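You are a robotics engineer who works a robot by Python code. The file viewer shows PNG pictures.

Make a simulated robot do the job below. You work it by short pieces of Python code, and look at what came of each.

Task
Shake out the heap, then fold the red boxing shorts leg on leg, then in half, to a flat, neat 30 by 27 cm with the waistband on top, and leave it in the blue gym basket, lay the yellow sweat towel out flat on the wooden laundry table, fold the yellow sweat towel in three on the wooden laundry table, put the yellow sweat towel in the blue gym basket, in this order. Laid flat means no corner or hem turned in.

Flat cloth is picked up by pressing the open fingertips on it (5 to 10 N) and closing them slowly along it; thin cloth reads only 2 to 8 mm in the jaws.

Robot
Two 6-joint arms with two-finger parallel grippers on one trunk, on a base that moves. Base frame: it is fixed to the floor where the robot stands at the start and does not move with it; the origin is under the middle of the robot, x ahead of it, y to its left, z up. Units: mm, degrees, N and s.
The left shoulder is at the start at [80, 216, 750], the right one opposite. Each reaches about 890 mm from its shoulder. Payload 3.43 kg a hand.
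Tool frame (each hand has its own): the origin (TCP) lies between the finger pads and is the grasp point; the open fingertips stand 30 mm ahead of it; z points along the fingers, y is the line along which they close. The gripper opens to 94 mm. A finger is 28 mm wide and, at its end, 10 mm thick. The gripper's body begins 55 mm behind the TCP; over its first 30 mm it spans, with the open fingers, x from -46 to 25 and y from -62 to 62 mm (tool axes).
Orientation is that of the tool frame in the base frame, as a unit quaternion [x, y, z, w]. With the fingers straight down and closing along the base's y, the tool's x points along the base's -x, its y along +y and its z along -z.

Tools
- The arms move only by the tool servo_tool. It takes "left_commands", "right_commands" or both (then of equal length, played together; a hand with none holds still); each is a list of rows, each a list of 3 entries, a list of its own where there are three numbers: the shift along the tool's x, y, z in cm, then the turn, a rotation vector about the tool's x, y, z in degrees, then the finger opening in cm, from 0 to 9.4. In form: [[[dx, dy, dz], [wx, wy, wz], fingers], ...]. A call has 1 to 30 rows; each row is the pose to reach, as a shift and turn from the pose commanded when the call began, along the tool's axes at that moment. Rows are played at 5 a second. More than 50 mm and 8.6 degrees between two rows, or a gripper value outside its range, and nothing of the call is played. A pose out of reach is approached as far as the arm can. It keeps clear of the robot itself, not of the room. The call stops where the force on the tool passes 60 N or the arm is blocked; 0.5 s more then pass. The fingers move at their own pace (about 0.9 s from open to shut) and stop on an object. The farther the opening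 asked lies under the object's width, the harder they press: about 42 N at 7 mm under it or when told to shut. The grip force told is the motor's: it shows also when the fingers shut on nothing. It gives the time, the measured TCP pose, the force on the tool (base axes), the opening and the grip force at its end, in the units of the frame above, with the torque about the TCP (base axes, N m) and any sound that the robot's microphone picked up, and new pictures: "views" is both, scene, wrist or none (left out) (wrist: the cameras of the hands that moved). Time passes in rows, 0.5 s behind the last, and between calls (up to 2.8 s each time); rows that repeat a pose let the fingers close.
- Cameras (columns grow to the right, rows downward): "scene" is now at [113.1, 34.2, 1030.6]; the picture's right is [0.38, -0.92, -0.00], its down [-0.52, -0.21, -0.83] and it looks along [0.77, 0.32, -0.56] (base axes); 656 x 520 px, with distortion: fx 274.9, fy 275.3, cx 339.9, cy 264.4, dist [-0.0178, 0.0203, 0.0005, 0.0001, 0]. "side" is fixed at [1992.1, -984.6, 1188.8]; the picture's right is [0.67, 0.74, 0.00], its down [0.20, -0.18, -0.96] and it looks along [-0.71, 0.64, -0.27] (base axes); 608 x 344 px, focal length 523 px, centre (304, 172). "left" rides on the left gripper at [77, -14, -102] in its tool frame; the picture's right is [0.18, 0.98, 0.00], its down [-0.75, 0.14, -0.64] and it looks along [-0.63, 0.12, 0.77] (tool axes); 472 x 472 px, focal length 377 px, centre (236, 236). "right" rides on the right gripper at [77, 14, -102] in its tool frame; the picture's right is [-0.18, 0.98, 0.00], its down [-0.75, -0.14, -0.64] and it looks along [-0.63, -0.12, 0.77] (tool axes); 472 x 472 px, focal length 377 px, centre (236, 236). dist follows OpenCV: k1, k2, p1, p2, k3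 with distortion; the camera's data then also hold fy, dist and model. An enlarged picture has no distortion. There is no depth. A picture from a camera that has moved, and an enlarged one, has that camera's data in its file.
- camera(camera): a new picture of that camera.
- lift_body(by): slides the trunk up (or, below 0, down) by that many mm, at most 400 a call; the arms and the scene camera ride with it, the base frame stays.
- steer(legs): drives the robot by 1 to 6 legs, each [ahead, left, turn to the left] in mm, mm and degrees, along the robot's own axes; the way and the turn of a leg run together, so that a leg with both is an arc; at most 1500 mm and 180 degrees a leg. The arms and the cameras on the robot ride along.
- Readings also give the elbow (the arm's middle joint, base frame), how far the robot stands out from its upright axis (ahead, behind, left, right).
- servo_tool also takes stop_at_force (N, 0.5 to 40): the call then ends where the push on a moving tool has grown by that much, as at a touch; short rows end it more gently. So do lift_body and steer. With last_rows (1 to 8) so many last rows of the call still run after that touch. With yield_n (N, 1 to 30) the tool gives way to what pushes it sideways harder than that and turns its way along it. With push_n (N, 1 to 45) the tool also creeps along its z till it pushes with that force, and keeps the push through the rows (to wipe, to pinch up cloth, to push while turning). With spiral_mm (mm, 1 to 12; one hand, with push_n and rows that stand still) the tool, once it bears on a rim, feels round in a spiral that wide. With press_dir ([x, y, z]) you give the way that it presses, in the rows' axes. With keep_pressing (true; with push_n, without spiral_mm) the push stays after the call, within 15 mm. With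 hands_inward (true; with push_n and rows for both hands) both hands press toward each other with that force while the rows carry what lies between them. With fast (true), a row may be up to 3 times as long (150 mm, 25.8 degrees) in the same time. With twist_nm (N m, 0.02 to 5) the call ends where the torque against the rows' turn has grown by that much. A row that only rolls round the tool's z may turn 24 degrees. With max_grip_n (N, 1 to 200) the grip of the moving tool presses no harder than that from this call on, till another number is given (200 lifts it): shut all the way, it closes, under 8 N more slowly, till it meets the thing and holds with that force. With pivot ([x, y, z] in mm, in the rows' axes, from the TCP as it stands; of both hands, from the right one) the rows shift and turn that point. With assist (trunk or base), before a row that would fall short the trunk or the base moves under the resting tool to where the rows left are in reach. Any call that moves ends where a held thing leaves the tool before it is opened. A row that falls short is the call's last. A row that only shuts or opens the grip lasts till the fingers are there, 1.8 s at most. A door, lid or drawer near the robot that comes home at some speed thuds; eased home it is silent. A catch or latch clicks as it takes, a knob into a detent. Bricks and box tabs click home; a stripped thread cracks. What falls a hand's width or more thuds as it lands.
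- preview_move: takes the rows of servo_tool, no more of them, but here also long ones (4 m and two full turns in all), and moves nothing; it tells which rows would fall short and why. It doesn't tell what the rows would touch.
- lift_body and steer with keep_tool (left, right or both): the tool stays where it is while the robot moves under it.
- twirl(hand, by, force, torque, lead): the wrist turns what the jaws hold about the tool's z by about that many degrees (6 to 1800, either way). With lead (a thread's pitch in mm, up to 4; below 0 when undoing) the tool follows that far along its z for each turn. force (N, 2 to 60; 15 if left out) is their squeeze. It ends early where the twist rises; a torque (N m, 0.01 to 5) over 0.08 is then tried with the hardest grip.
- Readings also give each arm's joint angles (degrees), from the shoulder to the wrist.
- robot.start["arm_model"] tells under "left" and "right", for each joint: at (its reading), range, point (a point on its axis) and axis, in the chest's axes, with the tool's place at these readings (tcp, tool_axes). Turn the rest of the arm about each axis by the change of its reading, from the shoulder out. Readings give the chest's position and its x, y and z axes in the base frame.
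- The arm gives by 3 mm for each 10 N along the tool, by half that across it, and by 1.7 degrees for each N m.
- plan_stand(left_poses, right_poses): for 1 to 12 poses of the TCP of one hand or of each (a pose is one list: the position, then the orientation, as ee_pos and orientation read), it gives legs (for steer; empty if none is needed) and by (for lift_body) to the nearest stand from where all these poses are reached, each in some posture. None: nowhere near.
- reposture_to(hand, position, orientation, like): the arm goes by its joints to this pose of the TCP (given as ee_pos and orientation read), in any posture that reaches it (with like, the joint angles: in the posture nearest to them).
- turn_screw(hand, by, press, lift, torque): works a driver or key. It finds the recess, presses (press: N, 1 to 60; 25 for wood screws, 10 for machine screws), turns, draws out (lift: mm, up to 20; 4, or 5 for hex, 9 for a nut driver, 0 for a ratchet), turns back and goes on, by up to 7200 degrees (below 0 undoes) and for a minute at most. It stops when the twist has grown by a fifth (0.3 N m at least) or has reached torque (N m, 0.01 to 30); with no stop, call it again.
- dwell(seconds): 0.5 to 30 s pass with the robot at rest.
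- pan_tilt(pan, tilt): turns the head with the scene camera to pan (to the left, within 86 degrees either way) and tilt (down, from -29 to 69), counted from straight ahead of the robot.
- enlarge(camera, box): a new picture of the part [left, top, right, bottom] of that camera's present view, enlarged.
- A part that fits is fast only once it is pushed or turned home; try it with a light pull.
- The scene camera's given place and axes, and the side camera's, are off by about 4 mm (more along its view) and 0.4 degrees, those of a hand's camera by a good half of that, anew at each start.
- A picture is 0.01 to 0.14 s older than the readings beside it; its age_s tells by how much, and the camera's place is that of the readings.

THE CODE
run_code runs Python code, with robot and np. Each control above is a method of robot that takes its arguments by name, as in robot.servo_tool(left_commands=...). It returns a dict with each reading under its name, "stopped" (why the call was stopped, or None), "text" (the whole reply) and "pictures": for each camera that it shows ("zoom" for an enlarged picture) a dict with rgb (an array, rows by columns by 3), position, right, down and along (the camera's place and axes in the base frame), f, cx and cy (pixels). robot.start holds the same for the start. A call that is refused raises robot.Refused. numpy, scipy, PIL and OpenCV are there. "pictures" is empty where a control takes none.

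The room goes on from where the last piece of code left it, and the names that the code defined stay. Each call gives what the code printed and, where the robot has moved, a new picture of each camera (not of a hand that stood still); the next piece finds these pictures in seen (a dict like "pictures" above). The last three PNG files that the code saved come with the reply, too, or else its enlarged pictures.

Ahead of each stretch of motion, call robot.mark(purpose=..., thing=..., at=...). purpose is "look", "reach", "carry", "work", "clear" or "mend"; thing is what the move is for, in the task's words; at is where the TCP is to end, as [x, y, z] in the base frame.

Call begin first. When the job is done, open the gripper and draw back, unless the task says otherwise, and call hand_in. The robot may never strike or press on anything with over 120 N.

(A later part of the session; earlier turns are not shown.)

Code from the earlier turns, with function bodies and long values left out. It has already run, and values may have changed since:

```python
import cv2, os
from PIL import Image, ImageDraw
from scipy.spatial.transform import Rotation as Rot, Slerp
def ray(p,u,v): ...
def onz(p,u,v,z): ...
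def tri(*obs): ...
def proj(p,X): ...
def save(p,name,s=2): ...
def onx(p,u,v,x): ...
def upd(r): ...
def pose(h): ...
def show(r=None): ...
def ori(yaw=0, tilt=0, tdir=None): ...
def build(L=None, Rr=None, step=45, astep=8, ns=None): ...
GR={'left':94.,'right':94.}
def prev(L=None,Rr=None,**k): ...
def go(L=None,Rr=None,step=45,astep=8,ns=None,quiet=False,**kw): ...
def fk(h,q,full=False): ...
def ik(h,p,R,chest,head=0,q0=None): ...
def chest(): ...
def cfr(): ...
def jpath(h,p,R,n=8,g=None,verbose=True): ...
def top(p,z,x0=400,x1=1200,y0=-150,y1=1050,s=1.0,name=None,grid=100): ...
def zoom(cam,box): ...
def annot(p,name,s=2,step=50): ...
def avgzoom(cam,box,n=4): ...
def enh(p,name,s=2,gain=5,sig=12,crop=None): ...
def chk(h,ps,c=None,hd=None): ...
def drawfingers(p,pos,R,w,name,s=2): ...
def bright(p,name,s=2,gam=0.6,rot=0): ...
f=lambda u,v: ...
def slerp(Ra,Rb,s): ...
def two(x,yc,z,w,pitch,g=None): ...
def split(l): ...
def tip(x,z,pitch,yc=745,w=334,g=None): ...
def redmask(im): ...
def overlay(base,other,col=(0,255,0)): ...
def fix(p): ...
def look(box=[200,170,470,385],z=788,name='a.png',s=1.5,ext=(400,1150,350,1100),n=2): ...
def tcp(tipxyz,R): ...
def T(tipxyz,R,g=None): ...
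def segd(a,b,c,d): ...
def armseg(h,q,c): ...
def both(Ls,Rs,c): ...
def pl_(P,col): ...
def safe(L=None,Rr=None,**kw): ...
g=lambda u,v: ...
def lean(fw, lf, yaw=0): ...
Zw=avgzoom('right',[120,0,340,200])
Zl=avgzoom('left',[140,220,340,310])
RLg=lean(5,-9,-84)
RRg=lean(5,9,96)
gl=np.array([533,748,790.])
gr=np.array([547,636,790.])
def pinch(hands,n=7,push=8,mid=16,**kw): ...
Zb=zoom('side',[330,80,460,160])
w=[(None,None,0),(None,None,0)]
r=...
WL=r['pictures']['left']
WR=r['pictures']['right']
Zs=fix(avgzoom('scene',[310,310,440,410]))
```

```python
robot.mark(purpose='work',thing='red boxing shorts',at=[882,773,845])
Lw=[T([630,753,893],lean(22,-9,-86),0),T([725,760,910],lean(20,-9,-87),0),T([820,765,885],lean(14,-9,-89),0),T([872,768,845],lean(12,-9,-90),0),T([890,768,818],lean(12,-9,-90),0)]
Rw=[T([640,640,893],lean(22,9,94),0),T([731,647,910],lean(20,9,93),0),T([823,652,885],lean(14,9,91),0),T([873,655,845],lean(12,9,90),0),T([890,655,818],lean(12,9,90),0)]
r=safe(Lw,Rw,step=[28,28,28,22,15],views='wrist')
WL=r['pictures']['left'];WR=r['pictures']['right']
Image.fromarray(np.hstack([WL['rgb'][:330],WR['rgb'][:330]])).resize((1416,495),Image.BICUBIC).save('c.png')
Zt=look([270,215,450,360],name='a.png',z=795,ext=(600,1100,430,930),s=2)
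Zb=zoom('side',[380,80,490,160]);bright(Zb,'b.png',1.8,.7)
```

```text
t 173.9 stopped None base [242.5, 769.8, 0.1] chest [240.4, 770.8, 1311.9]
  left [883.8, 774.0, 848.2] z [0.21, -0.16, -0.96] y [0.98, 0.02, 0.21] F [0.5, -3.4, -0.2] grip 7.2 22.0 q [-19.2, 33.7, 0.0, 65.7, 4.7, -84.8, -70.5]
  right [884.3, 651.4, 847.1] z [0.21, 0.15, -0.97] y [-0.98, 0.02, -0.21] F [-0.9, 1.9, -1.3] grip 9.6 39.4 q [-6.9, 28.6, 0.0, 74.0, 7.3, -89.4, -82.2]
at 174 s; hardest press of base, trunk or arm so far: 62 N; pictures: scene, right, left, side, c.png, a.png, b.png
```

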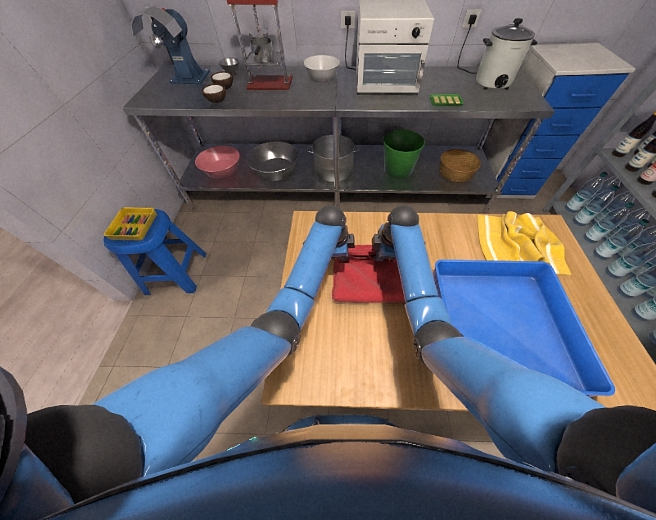

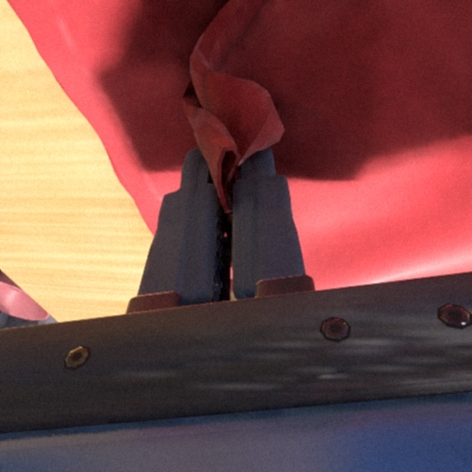

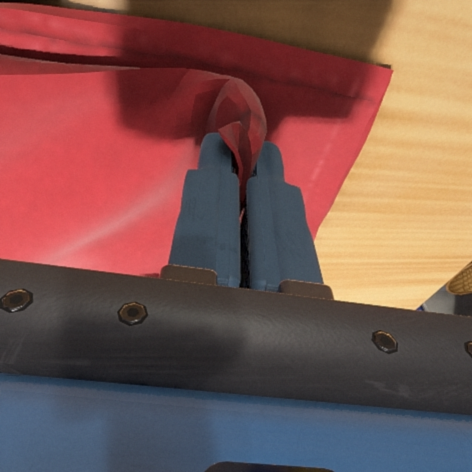

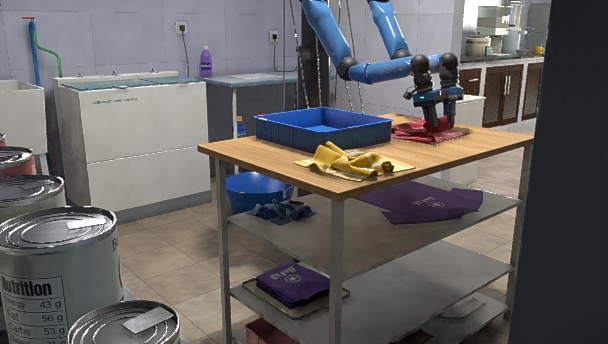

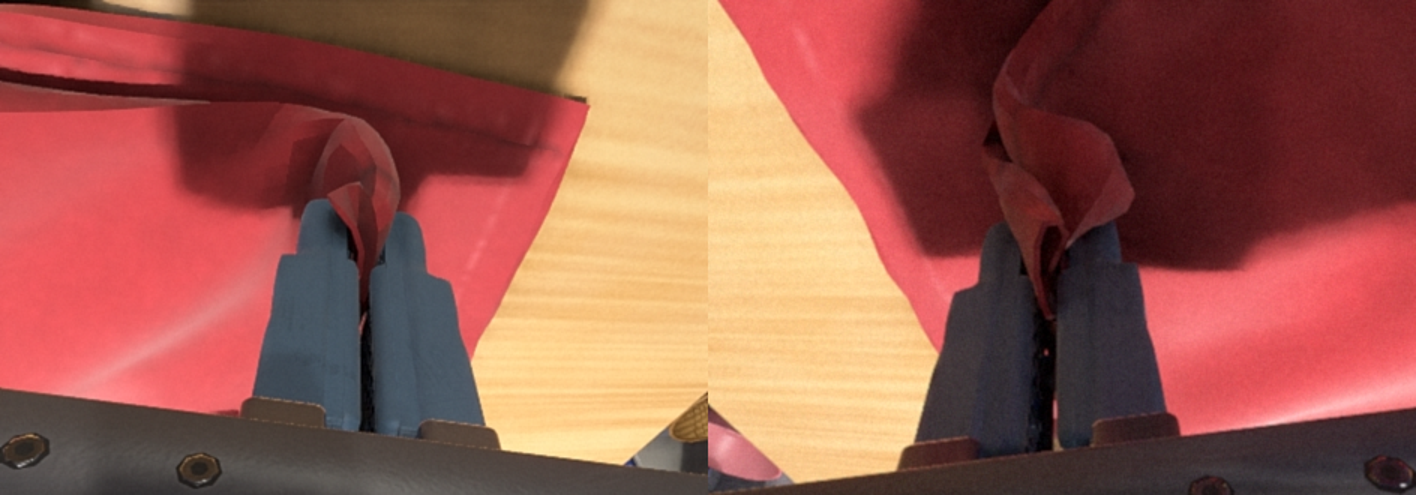

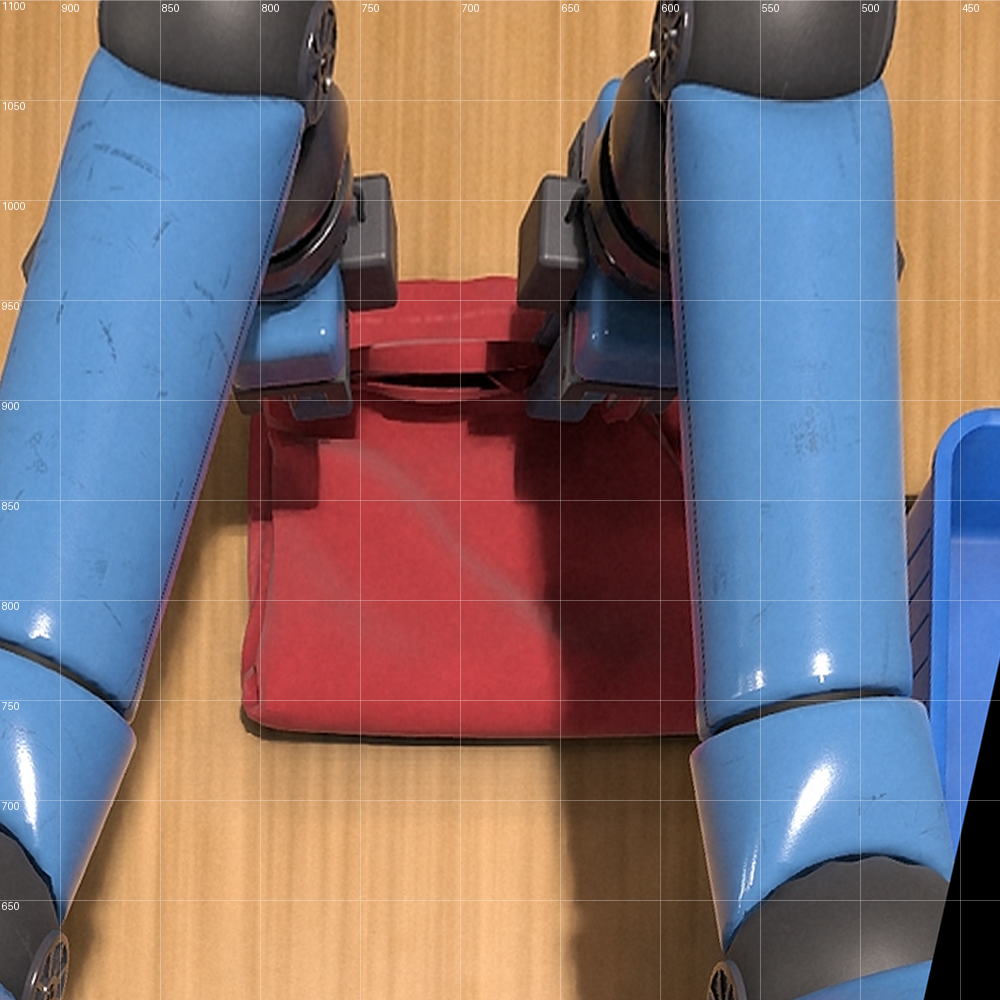

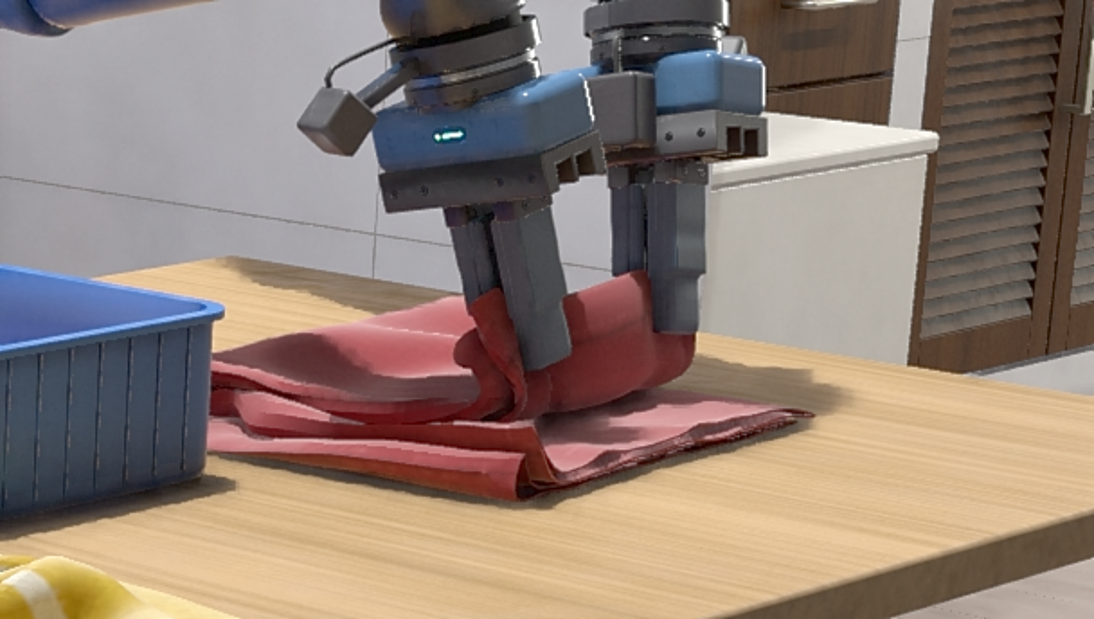

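```python
Lw=[T([888,768,810],lean(14,-8,-90),0),T([908,768,816],lean(16,-8,-90),48),T([908,768,816],lean(16,-8,-90),48)]
Rw=[T([888,655,810],lean(14,8,90),0),T([908,655,816],lean(16,8,90),48),T([908,655,816],lean(16,8,90),48)]
r=safe(Lw,Rw,step=8,ns=[1,4,1],views='wrist')
WL=r['pictures']['left'];WR=r['pictures']['right']
Image.fromarray(np.hstack([WL['rgb'][:330],WR['rgb'][:330]])).resize((1416,495),Image.BICUBIC).save('c.png')
Zb=zoom('side',[380,80,490,160]);bright(Zb,'b.png',1.8,.7)
```

```text
t 175.6 stopped None base [242.5, 769.8, 0.1] chest [240.3, 770.7, 1311.9]
  left [900.0, 772.5, 844.1] z [0.27, -0.14, -0.95] y [0.96, 0.01, 0.27] F [1.1, 1.1, 0.7] grip 48.0 0.1 q [-19.7, 34.8, 0.0, 62.6, 2.2, -79.8, -71.0]
  right [899.7, 649.8, 844.0] z [0.27, 0.14, -0.95] y [-0.96, 0.02, -0.27] F [2.8, -0.5, -1.1] grip 47.6 0.0 q [-7.0, 29.3, 0.0, 72.0, 6.1, -84.7, -82.5]
at 176 s; hardest press of base, trunk or arm so far: 62 N; pictures: scene, right, left, side, c.png, b.png
```

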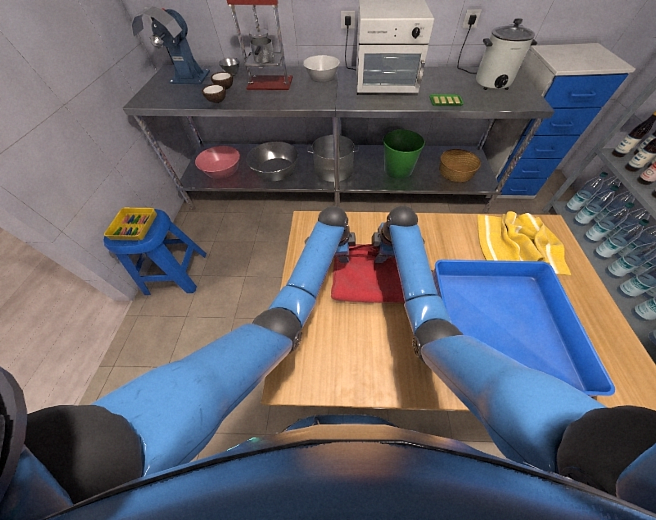

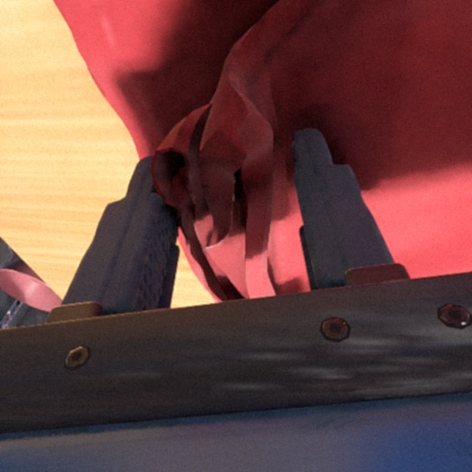

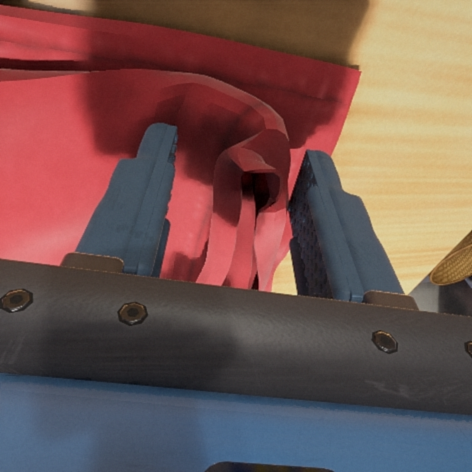

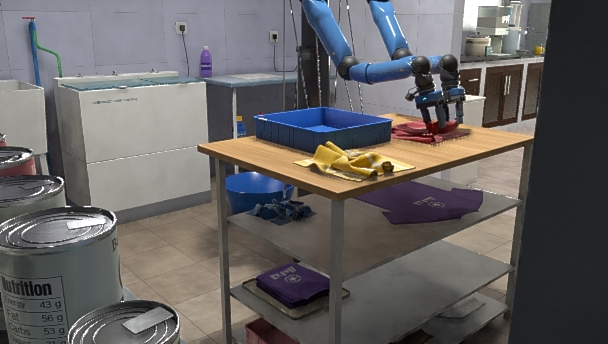

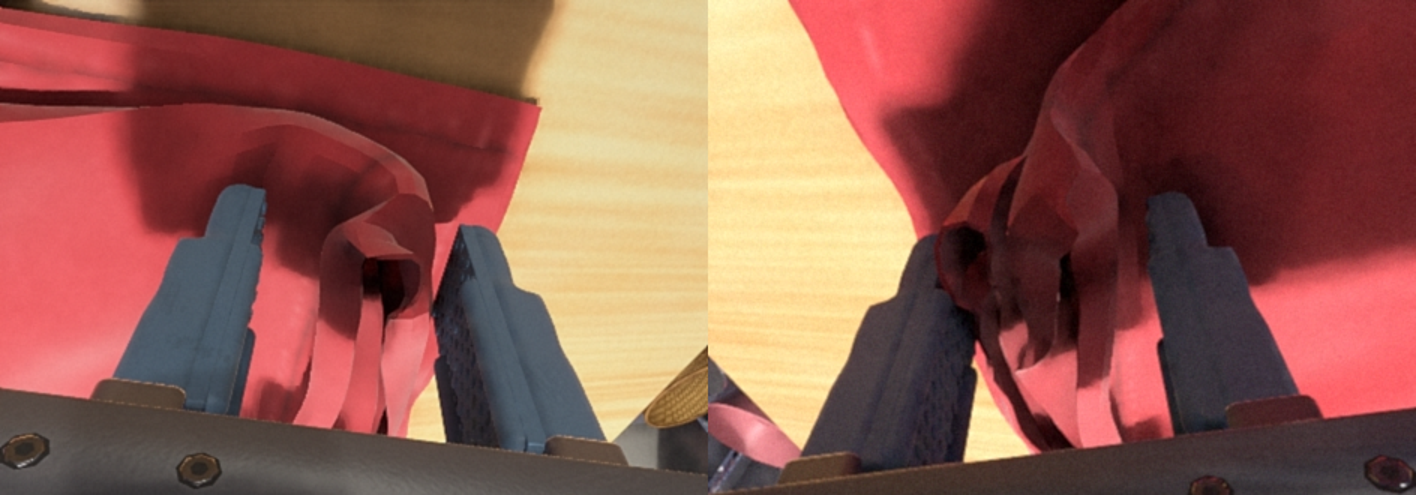

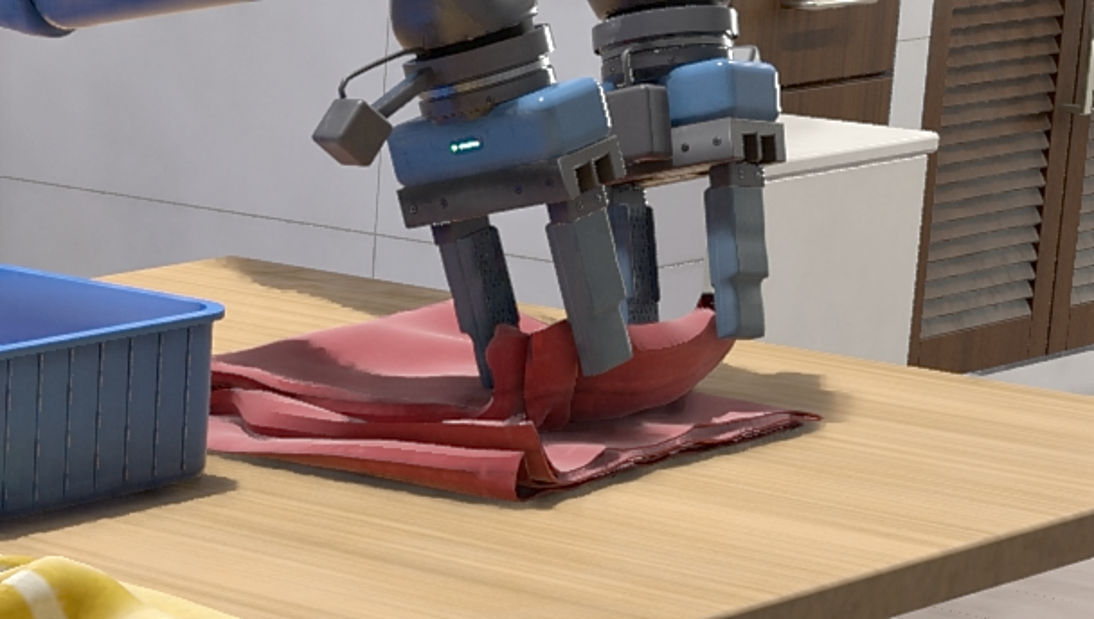

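```python
Lw=[T([945,768,820],lean(20,-6,-90),76),T([985,768,819],lean(24,-6,-90),76),T([990,772,850],lean(28,-6,-90),76)]
Rw=[T([945,652,820],lean(20,6,90),76),T([985,648,819],lean(24,6,90),76),T([990,645,850],lean(28,6,90),76)]
r=safe(Lw,Rw,step=[10,10,18],views='wrist')
assert not r['stopped']
robot.mark(purpose='clear',thing='red boxing shorts',at=[760,880,960])
r=safe([T([900,830,910],lean(26,-4,-90),76),T([770,880,930],lean(20,0,-90),76)],[T([900,560,920],lean(26,4,90),76),T([770,470,950],lean(22,0,90),76)],step=40,views='wrist')
Zt=look([290,215,450,345],name='a.png',z=795,ext=(600,1100,430,930),s=2)
Zb=zoom('side',[380,80,490,160]);bright(Zb,'b.png',1.8,.7)
```

```text
t 178.3 stopped None base [242.5, 769.8, 0.1] chest [240.8, 770.7, 1311.9]
  left [976.3, 774.9, 875.6] z [0.47, -0.1, -0.88] y [0.88, 0.03, 0.47] F [0.7, -1.1, 0.8] grip 76.0 0.0 q [-19.0, 42.5, 0.0, 51.6, -3.7, -65.6, -70.1]
  right [975.8, 641.9, 876.1] z [0.47, 0.1, -0.88] y [-0.88, 0.02, -0.47] F [-0.2, -0.5, -0.6] grip 75.6 0.1 q [-6.5, 35.8, 0.0, 63.7, 2.8, -70.8, -83.7]
t 181.0 stopped None base [242.4, 769.8, 0.1] chest [239.6, 770.7, 1312.0]
  left [757.8, 880.0, 960.5] z [0.35, -0.0, -0.94] y [0.94, -0.0, 0.35] F [0.7, -1.5, -0.3] grip 76.0 0.0 q [-16.3, 13.6, 0.0, 118.2, -5.9, -112.1, -77.1]
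  right [756.7, 470.5, 978.9] z [0.38, -0.0, -0.93] y [-0.93, 0.0, -0.38] F [1.2, -0.6, -2.0] grip 75.6 0.1 q [13.4, 13.4, 0.0, 122.1, 5.3, -113.8, -100.1]
at 181 s; hardest press of base, trunk or arm so far: 62 N; pictures: scene, right, left, side, a.png, b.png
```

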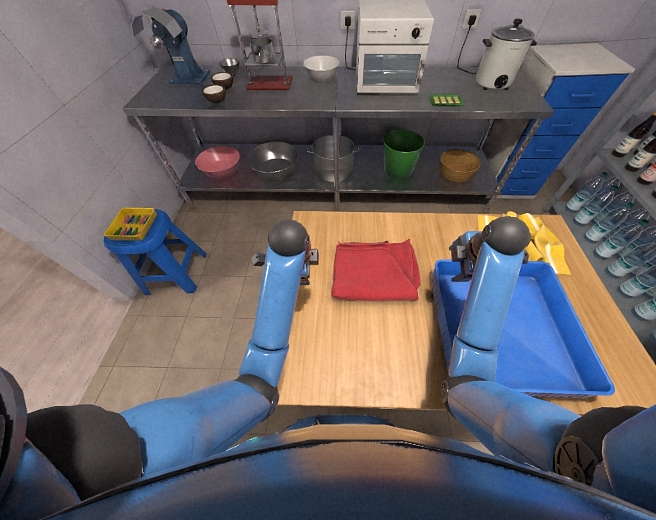

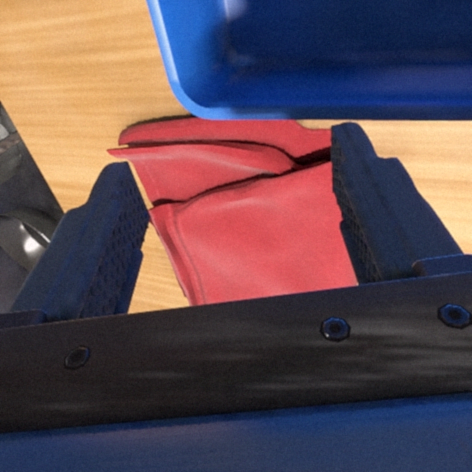

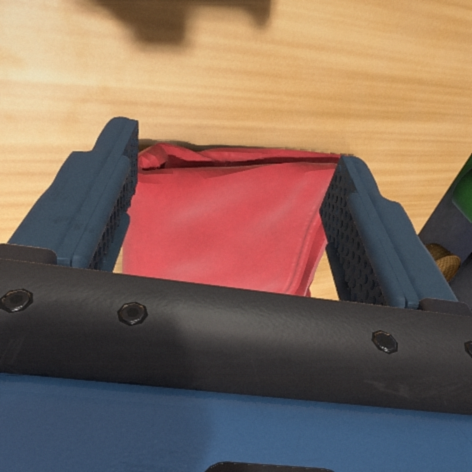

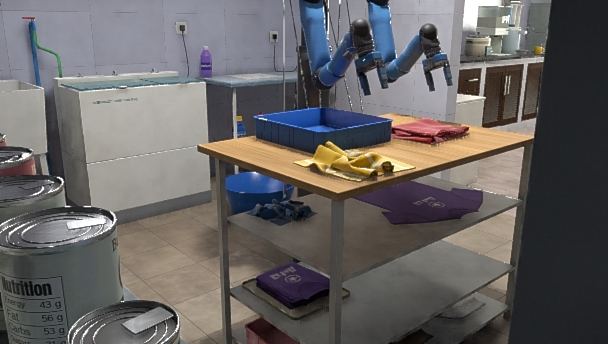

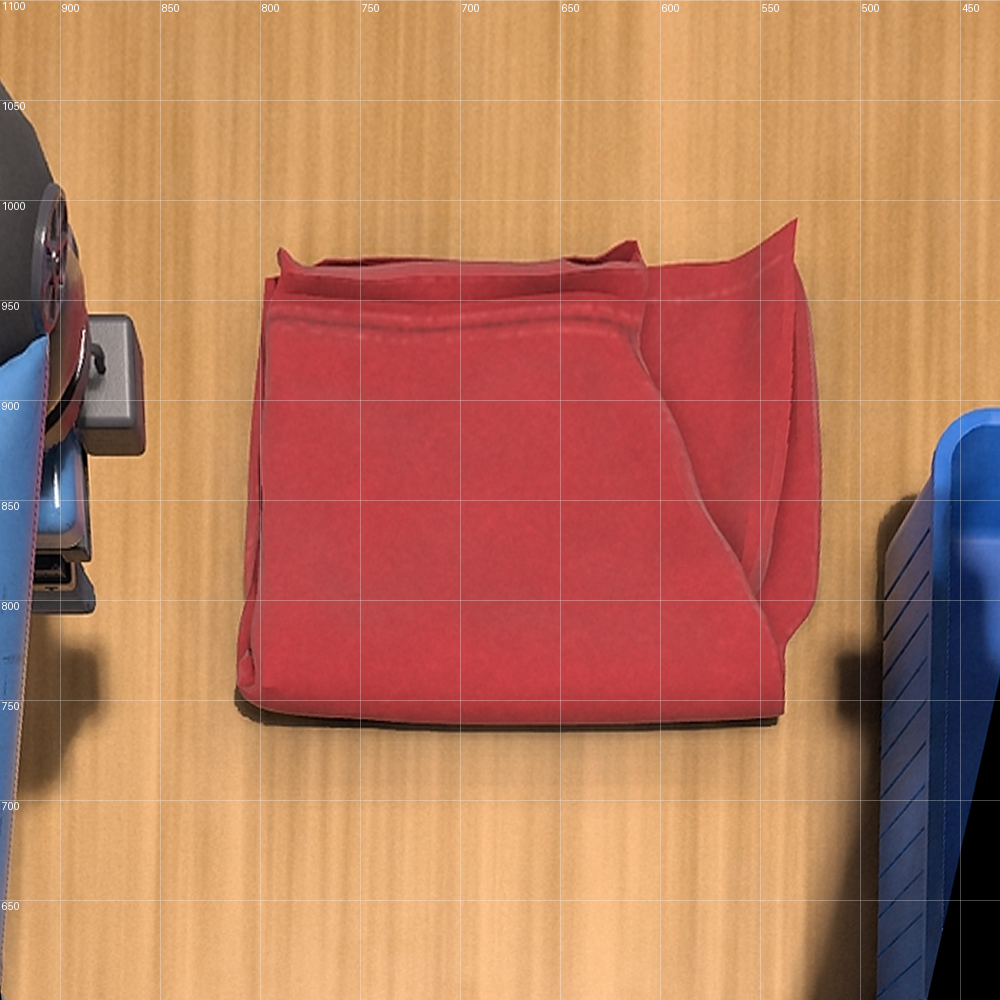

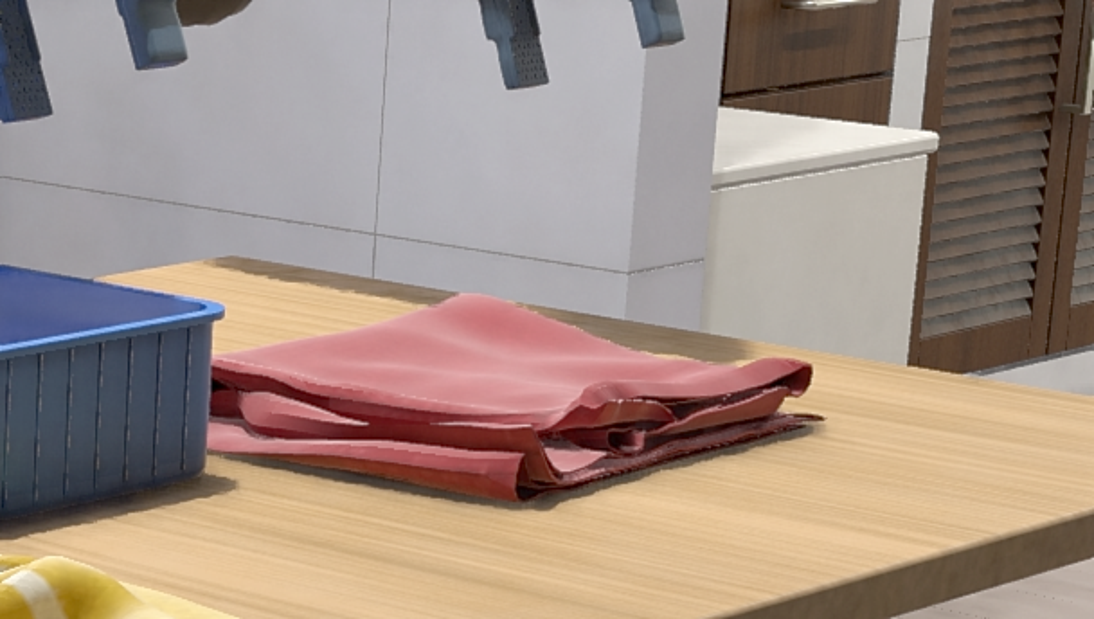

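```python
robot.mark(purpose='reach',thing='red boxing shorts',at=[755,778,825])
r=upd(robot.steer(legs=[[-10,-260,0]]));show();assert not r['stopped']
RLg=lean(11,0,-90);RRg=lean(11,0,90)
gl=np.array([762,776,792.]);gr=np.array([758,580,792.])
Lw=[T([765,700,915],lean(17,0,-90),66),T(gl+[0,0,65],RLg,58)]
Rw=[T([762,470,930],lean(17,0,90),66),T(gr+[0,0,65],RRg,58)]
c,_=chest();both(Lw+[T(gl,RLg),T([800,776,1090],lean(38,0,-90)),T([800,423,1090],lean(42,0,-90)),T([800,423,985],lean(28,0,-90)),T([580,423,805],lean(8,0,-90))],Rw+[T(gr,RRg),T([800,580,1090],lean(38,0,90)),T([800,227,1090],lean(42,0,90)),T([800,227,985],lean(28,0,90)),T([580,227,805],lean(8,0,90))],c)
r=safe(Lw,Rw,step=45,views='wrist')
WL=r['pictures']['left'];WR=r['pictures']['right']
drawfingers(WL,*T(gl,RLg)[:2],58,'b.png',1);drawfingers(WR,*T(gr,RRg)[:2],58,'c.png',1)
Image.fromarray(np.hstack([np.array(Image.open(n))[:300] for n in('b.png','c.png')])).resize((1416,450),Image.BICUBIC).save('b.png');os.remove('c.png')
Zt=look([320,205,560,410],name='a.png',z=786,ext=(420,1170,-120,560),s=1.5)
```

```text
t 183.7 stopped None base [233.0, 506.5, 0.6] chest [230.7, 507.3, 1311.9]
  left [749.0, 617.0, 960.0] z [0.35, 0.0, -0.94] y [0.94, 0.0, 0.35] F [0.5, -1.0, 0.4] grip 76.0 0.1 q [-16.4, 13.7, 0.0, 118.1, -5.9, -112.0, -77.1]
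  right [748.2, 207.8, 978.7] z [0.38, 0.0, -0.93] y [-0.93, 0.0, -0.38] F [0.2, -0.3, -1.2] grip 75.6 0.1 q [13.4, 13.4, 0.0, 122.1, 5.4, -113.8, -100.1]
L [  -3.   13.  116.   -1. -112.  -87.] 0 R [ -25.   19.  110.   -8. -114.  -69.] 0 clear 120
L [   7.   12.  107.    1. -108.  -97.] 0 R [ -36.   25.   87.   -7. -104.  -56.] 0 clear 86
L [  7.  10.  98.   1. -97. -97.] 0 R [-36.  23.  79.  -6. -93. -55.] 0 clear 86
L [   9.   23.  131.    6. -115.  -94.] 12 R [ -40.   35.  110.  -25. -112.  -67.] 0 clear 86
L [ -42.   33.  110.  -28. -108.  -65.] 0 R [  11.   22.  133.    8. -114.  -95.] 0 clear 86
L [ -38.   30.   99.  -18. -106.  -60.] 0 R [  10.   18.  121.    5. -111.  -97.] 0 clear 86
L [ -52.    6.  106.   -7. -107.  -40.] 0 R [  15.  -16.  128.    2. -104. -105.] 0 clear 86
t 186.8 stopped None base [232.9, 506.7, 0.6] chest [230.6, 507.4, 1311.9]
  left [755.6, 776.5, 886.4] z [0.19, -0.0, -0.98] y [0.98, -0.0, 0.19] F [-0.2, -0.3, -0.6] grip 58.0 0.1 q [7.2, 12.4, 0.0, 106.5, 1.7, -108.0, -96.9]
  right [753.2, 580.0, 885.8] z [0.19, -0.0, -0.98] y [-0.98, 0.0, -0.19] F [0.1, -1.9, -1.0] grip 57.6 0.1 q [-35.3, 25.2, 0.0, 87.3, -6.6, -103.6, -56.4]
at 187 s; hardest press of base, trunk or arm so far: 62 N; pictures: scene, right, left, side, b.png, a.png
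```

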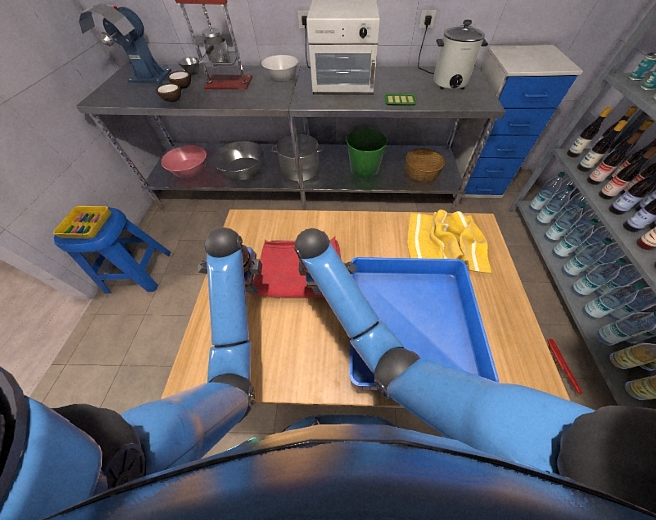

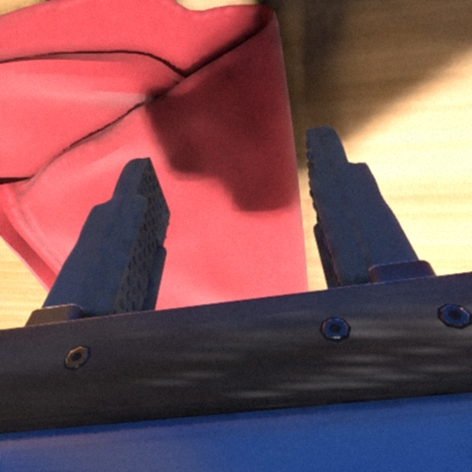

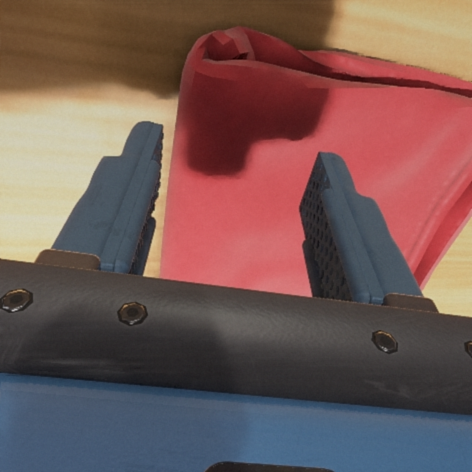

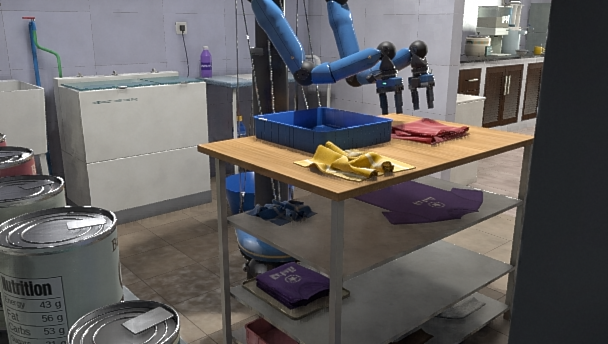

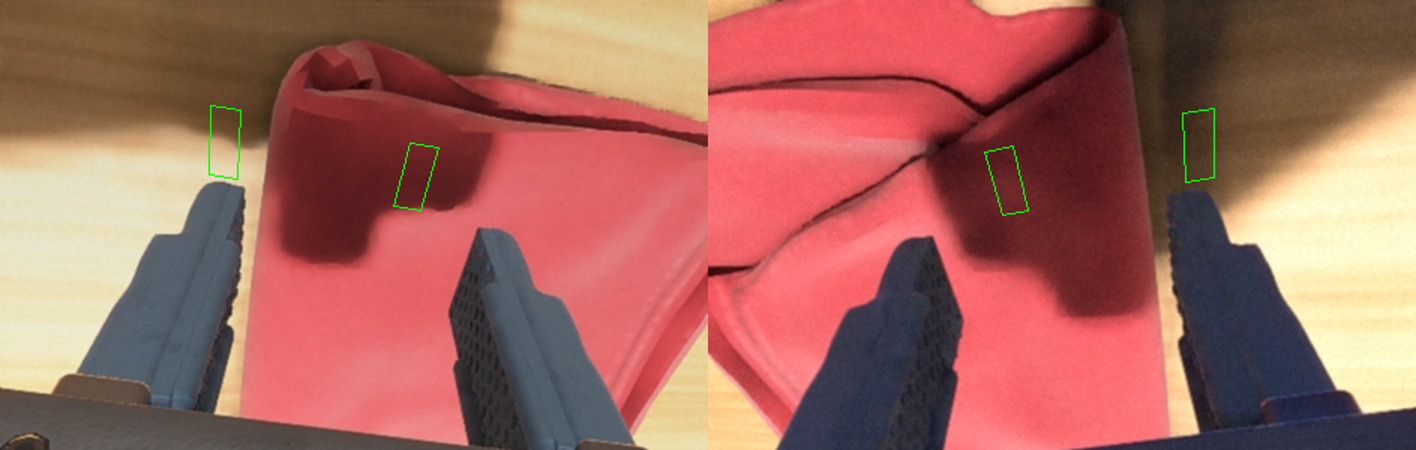

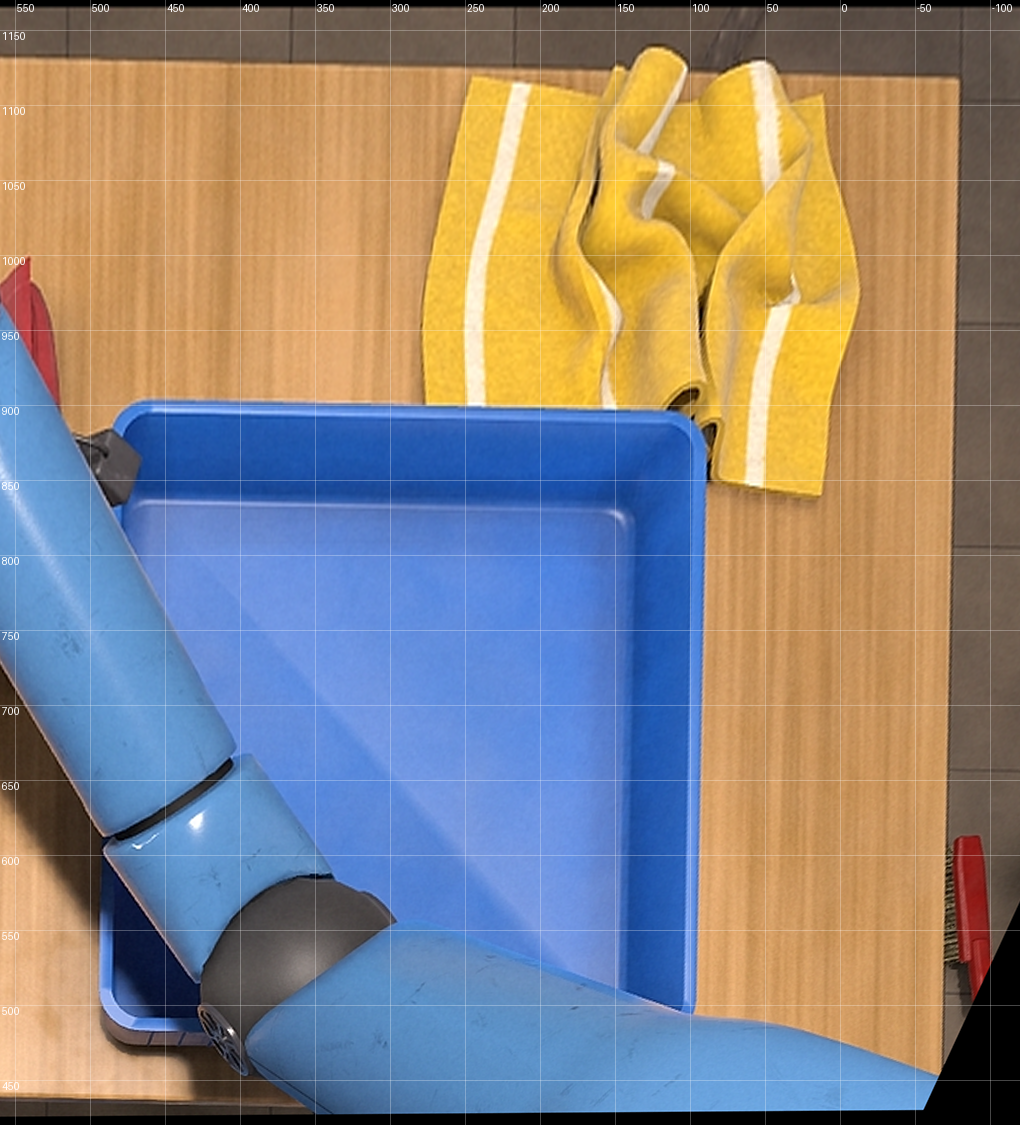

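```python
gl=np.array([767,774,790.]);gr=np.array([763,584,790.])
r=safe([T(gl+[0,0,22],RLg,58),T(gl+[0,0,-6],RLg,58)],[T(gr+[0,0,22],RRg,58),T(gr+[0,0,-6],RRg,58)],step=[16,9],stop_at_force=7)
r=pinch(('left','right'),n=6,mid=26,push=9,views='wrist')
if r['stopped']:
    GR['left']=r['left_grip_width'];GR['right']=r['right_grip_width']
    w=[(None,None,0),(None,None,0)];r=go(w,w,ns=[1,2],push_n=8,views='wrist')
def wpics(r,name='c.png',h=330):
    global WL,WR
    WL=r['pictures']['left'];WR=r['pictures']['right']
    Image.fromarray(np.hstack([WL['rgb'][:h],WR['rgb'][:h]])).resize((1416,int(h*1.5)),Image.BICUBIC).save(name)
wpics(r)
Zb=zoom('side',[370,80,480,160]);bright(Zb,'b.png',1.8,.7)
```

```text
t 190.6 stopped stopped in row 7 (left hand): the force on the tool changed by as much as was asked; the commanded pose now lies on the row's line, as far along as the tool got base [233.0, 506.7, 0.6] chest [230.2, 507.4, 1311.8]
  left [760.9, 773.5, 817.7] z [0.19, -0.0, -0.98] y [0.98, -0.0, 0.19] F [0.5, -1.2, 2.4] grip 58.0 0.1 q [6.7, 10.1, 0.0, 96.8, 1.5, -95.8, -96.8]
  right [757.0, 584.4, 816.8] z [0.19, -0.0, -0.98] y [-0.98, -0.0, -0.19] F [0.9, -0.3, -0.1] grip 57.6 0.0 q [-35.4, 24.2, 0.0, 76.4, -6.4, -91.7, -54.9]
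  >> stopped in row 7 (left hand): the force on the tool changed by as much as was asked; the commanded pose now lies on the row's line, as far along as the tool got
t 193.8 stopped stopped in row 6 (left hand): the held thing left the tool; the commanded pose is now the measured one base [233.0, 506.7, 0.6] chest [229.9, 507.3, 1311.8]
  left [763.5, 772.8, 816.6] z [0.2, 0.01, -0.98] y [0.98, -0.0, 0.2] F [1.9, -1.4, 4.6] grip 36.0 1.5 q [6.4, 10.2, 0.0, 96.4, 1.1, -94.9, -96.5]
  right [757.6, 584.7, 815.0] z [0.19, 0.0, -0.98] y [-0.98, 0.0, -0.19] F [1.0, -2.2, 1.1] grip 34.4 1.0 q [-35.3, 24.2, 0.0, 76.0, -6.2, -91.1, -55.0]
  >> stopped in row 6 (left hand): the held thing left the tool; the commanded pose is now the measured one
t 194.9 stopped None base [233.0, 506.7, 0.6] chest [228.3, 506.6, 1311.9]
  left [765.1, 772.3, 821.5] z [0.21, 0.01, -0.98] y [0.98, -0.0, 0.21] F [4.0, -1.6, 11.6] grip 12.8 41.8 q [6.4, 10.5, 0.0, 96.7, 1.2, -95.1, -96.6]
  right [758.5, 585.2, 817.6] z [0.2, 0.01, -0.98] y [-0.98, 0.0, -0.2] F [-0.6, -0.9, 9.7] grip 10.0 42.2 q [-35.3, 24.2, 0.0, 76.2, -6.2, -90.8, -55.0]
at 195 s; hardest press of base, trunk or arm so far: 62 N; pictures: scene, right, left, side, c.png, b.png
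```

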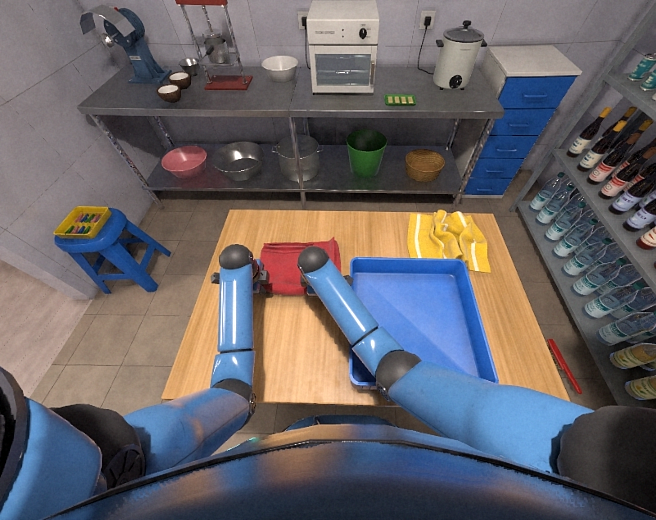

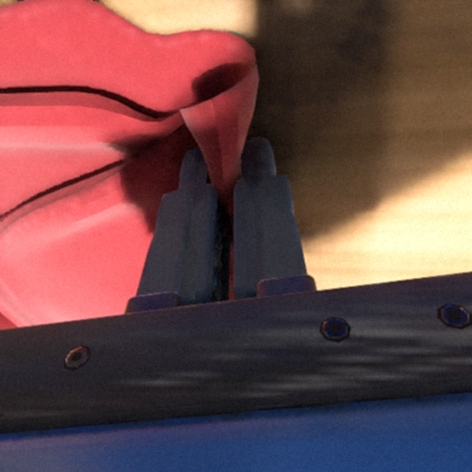

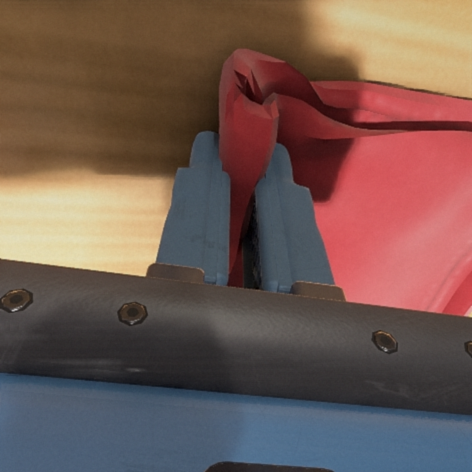

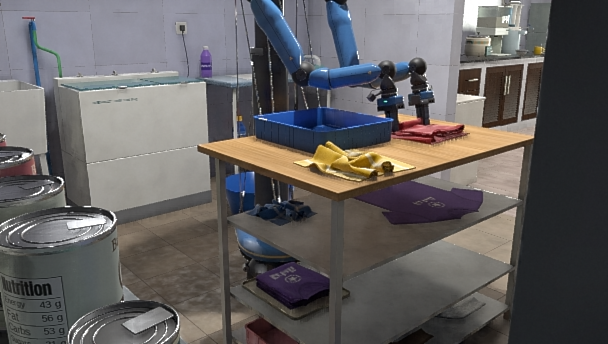

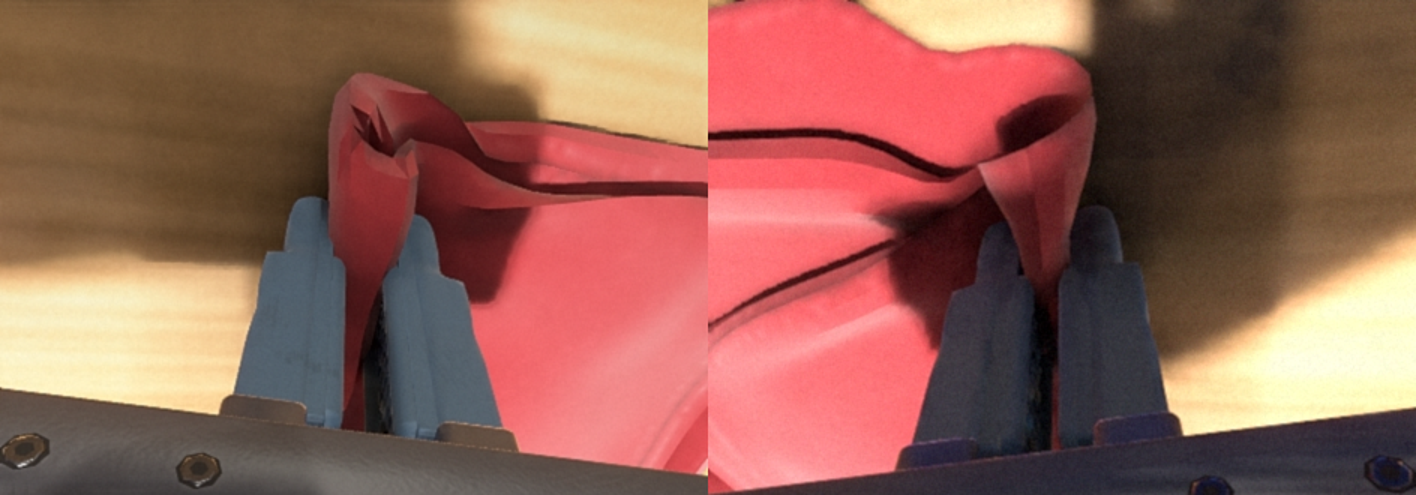

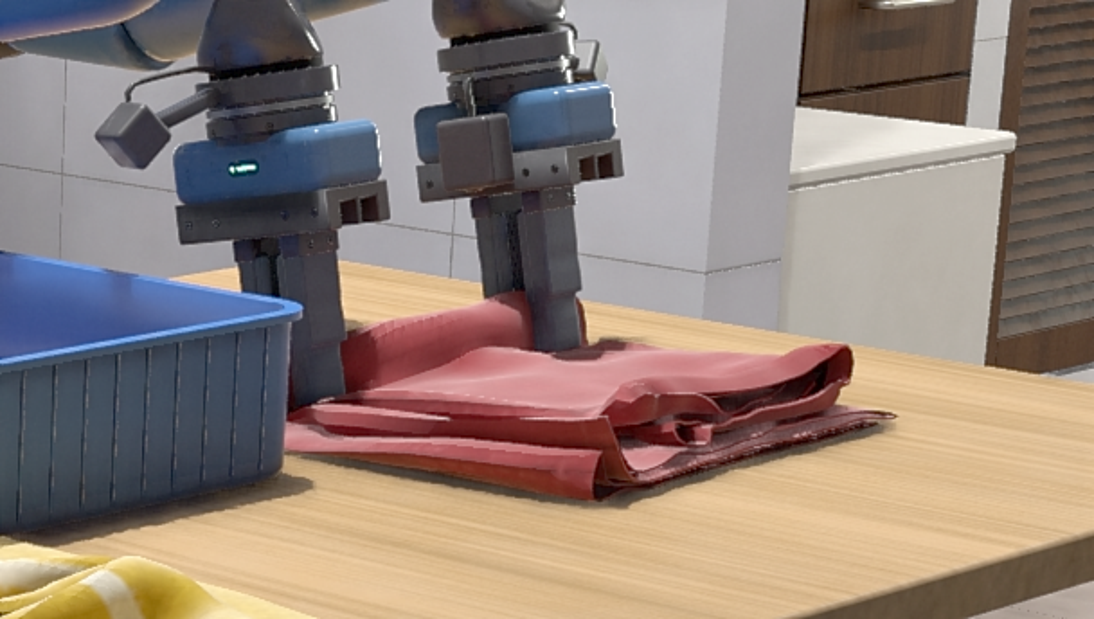

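```python
robot.mark(purpose='carry',thing='red boxing shorts',at=[830,750,1125])
W=190
def pair(x,y,z,fw,g=0,yaw=0,w=None,lf=0):
    w=W if w is None else w;d=Rot.from_euler('z',yaw,degrees=True).apply([0,w/2,0])
    return T(np.array([x,y,z])+d,lean(fw,-lf,-90+yaw),g),T(np.array([x,y,z])-d,lean(fw,lf,90+yaw),g)
a,b=split([pair(775,679,830,12,yaw=-1.5),pair(815,679,915,20,yaw=-1.3),pair(850,675,1000,30,yaw=-1.3),pair(850,655,1100,43,yaw=-1.3)])
r=safe(a,b,step=[15,25,30,30],views='wrist')
wpics(r)
Zb=zoom('side',[370,30,500,150]);bright(Zb,'b.png',1.8,.7)
Zs=zoom('scene',[200,140,380,290]);bright(Zs,'a.png',1.5,.7)
```

```text
t 198.1 stopped None base [233.0, 506.7, 0.6] chest [230.7, 507.5, 1311.9]
  left [834.5, 751.9, 1114.7] z [0.67, -0.0, -0.74] y [0.74, -0.02, 0.67] F [1.7, -2.9, -1.5] grip 10.8 42.1 q [3.9, 27.7, 0.0, 123.1, 3.0, -108.8, -93.3]
  right [830.9, 562.4, 1115.5] z [0.67, -0.0, -0.74] y [-0.74, 0.02, -0.67] F [0.6, 0.1, -2.8] grip 8.4 42.1 q [-35.1, 35.9, 0.0, 106.0, -23.7, -104.2, -67.5]
at 199 s; hardest press of base, trunk or arm so far: 62 N; pictures: scene, right, left, side, c.png, b.png, a.png
```

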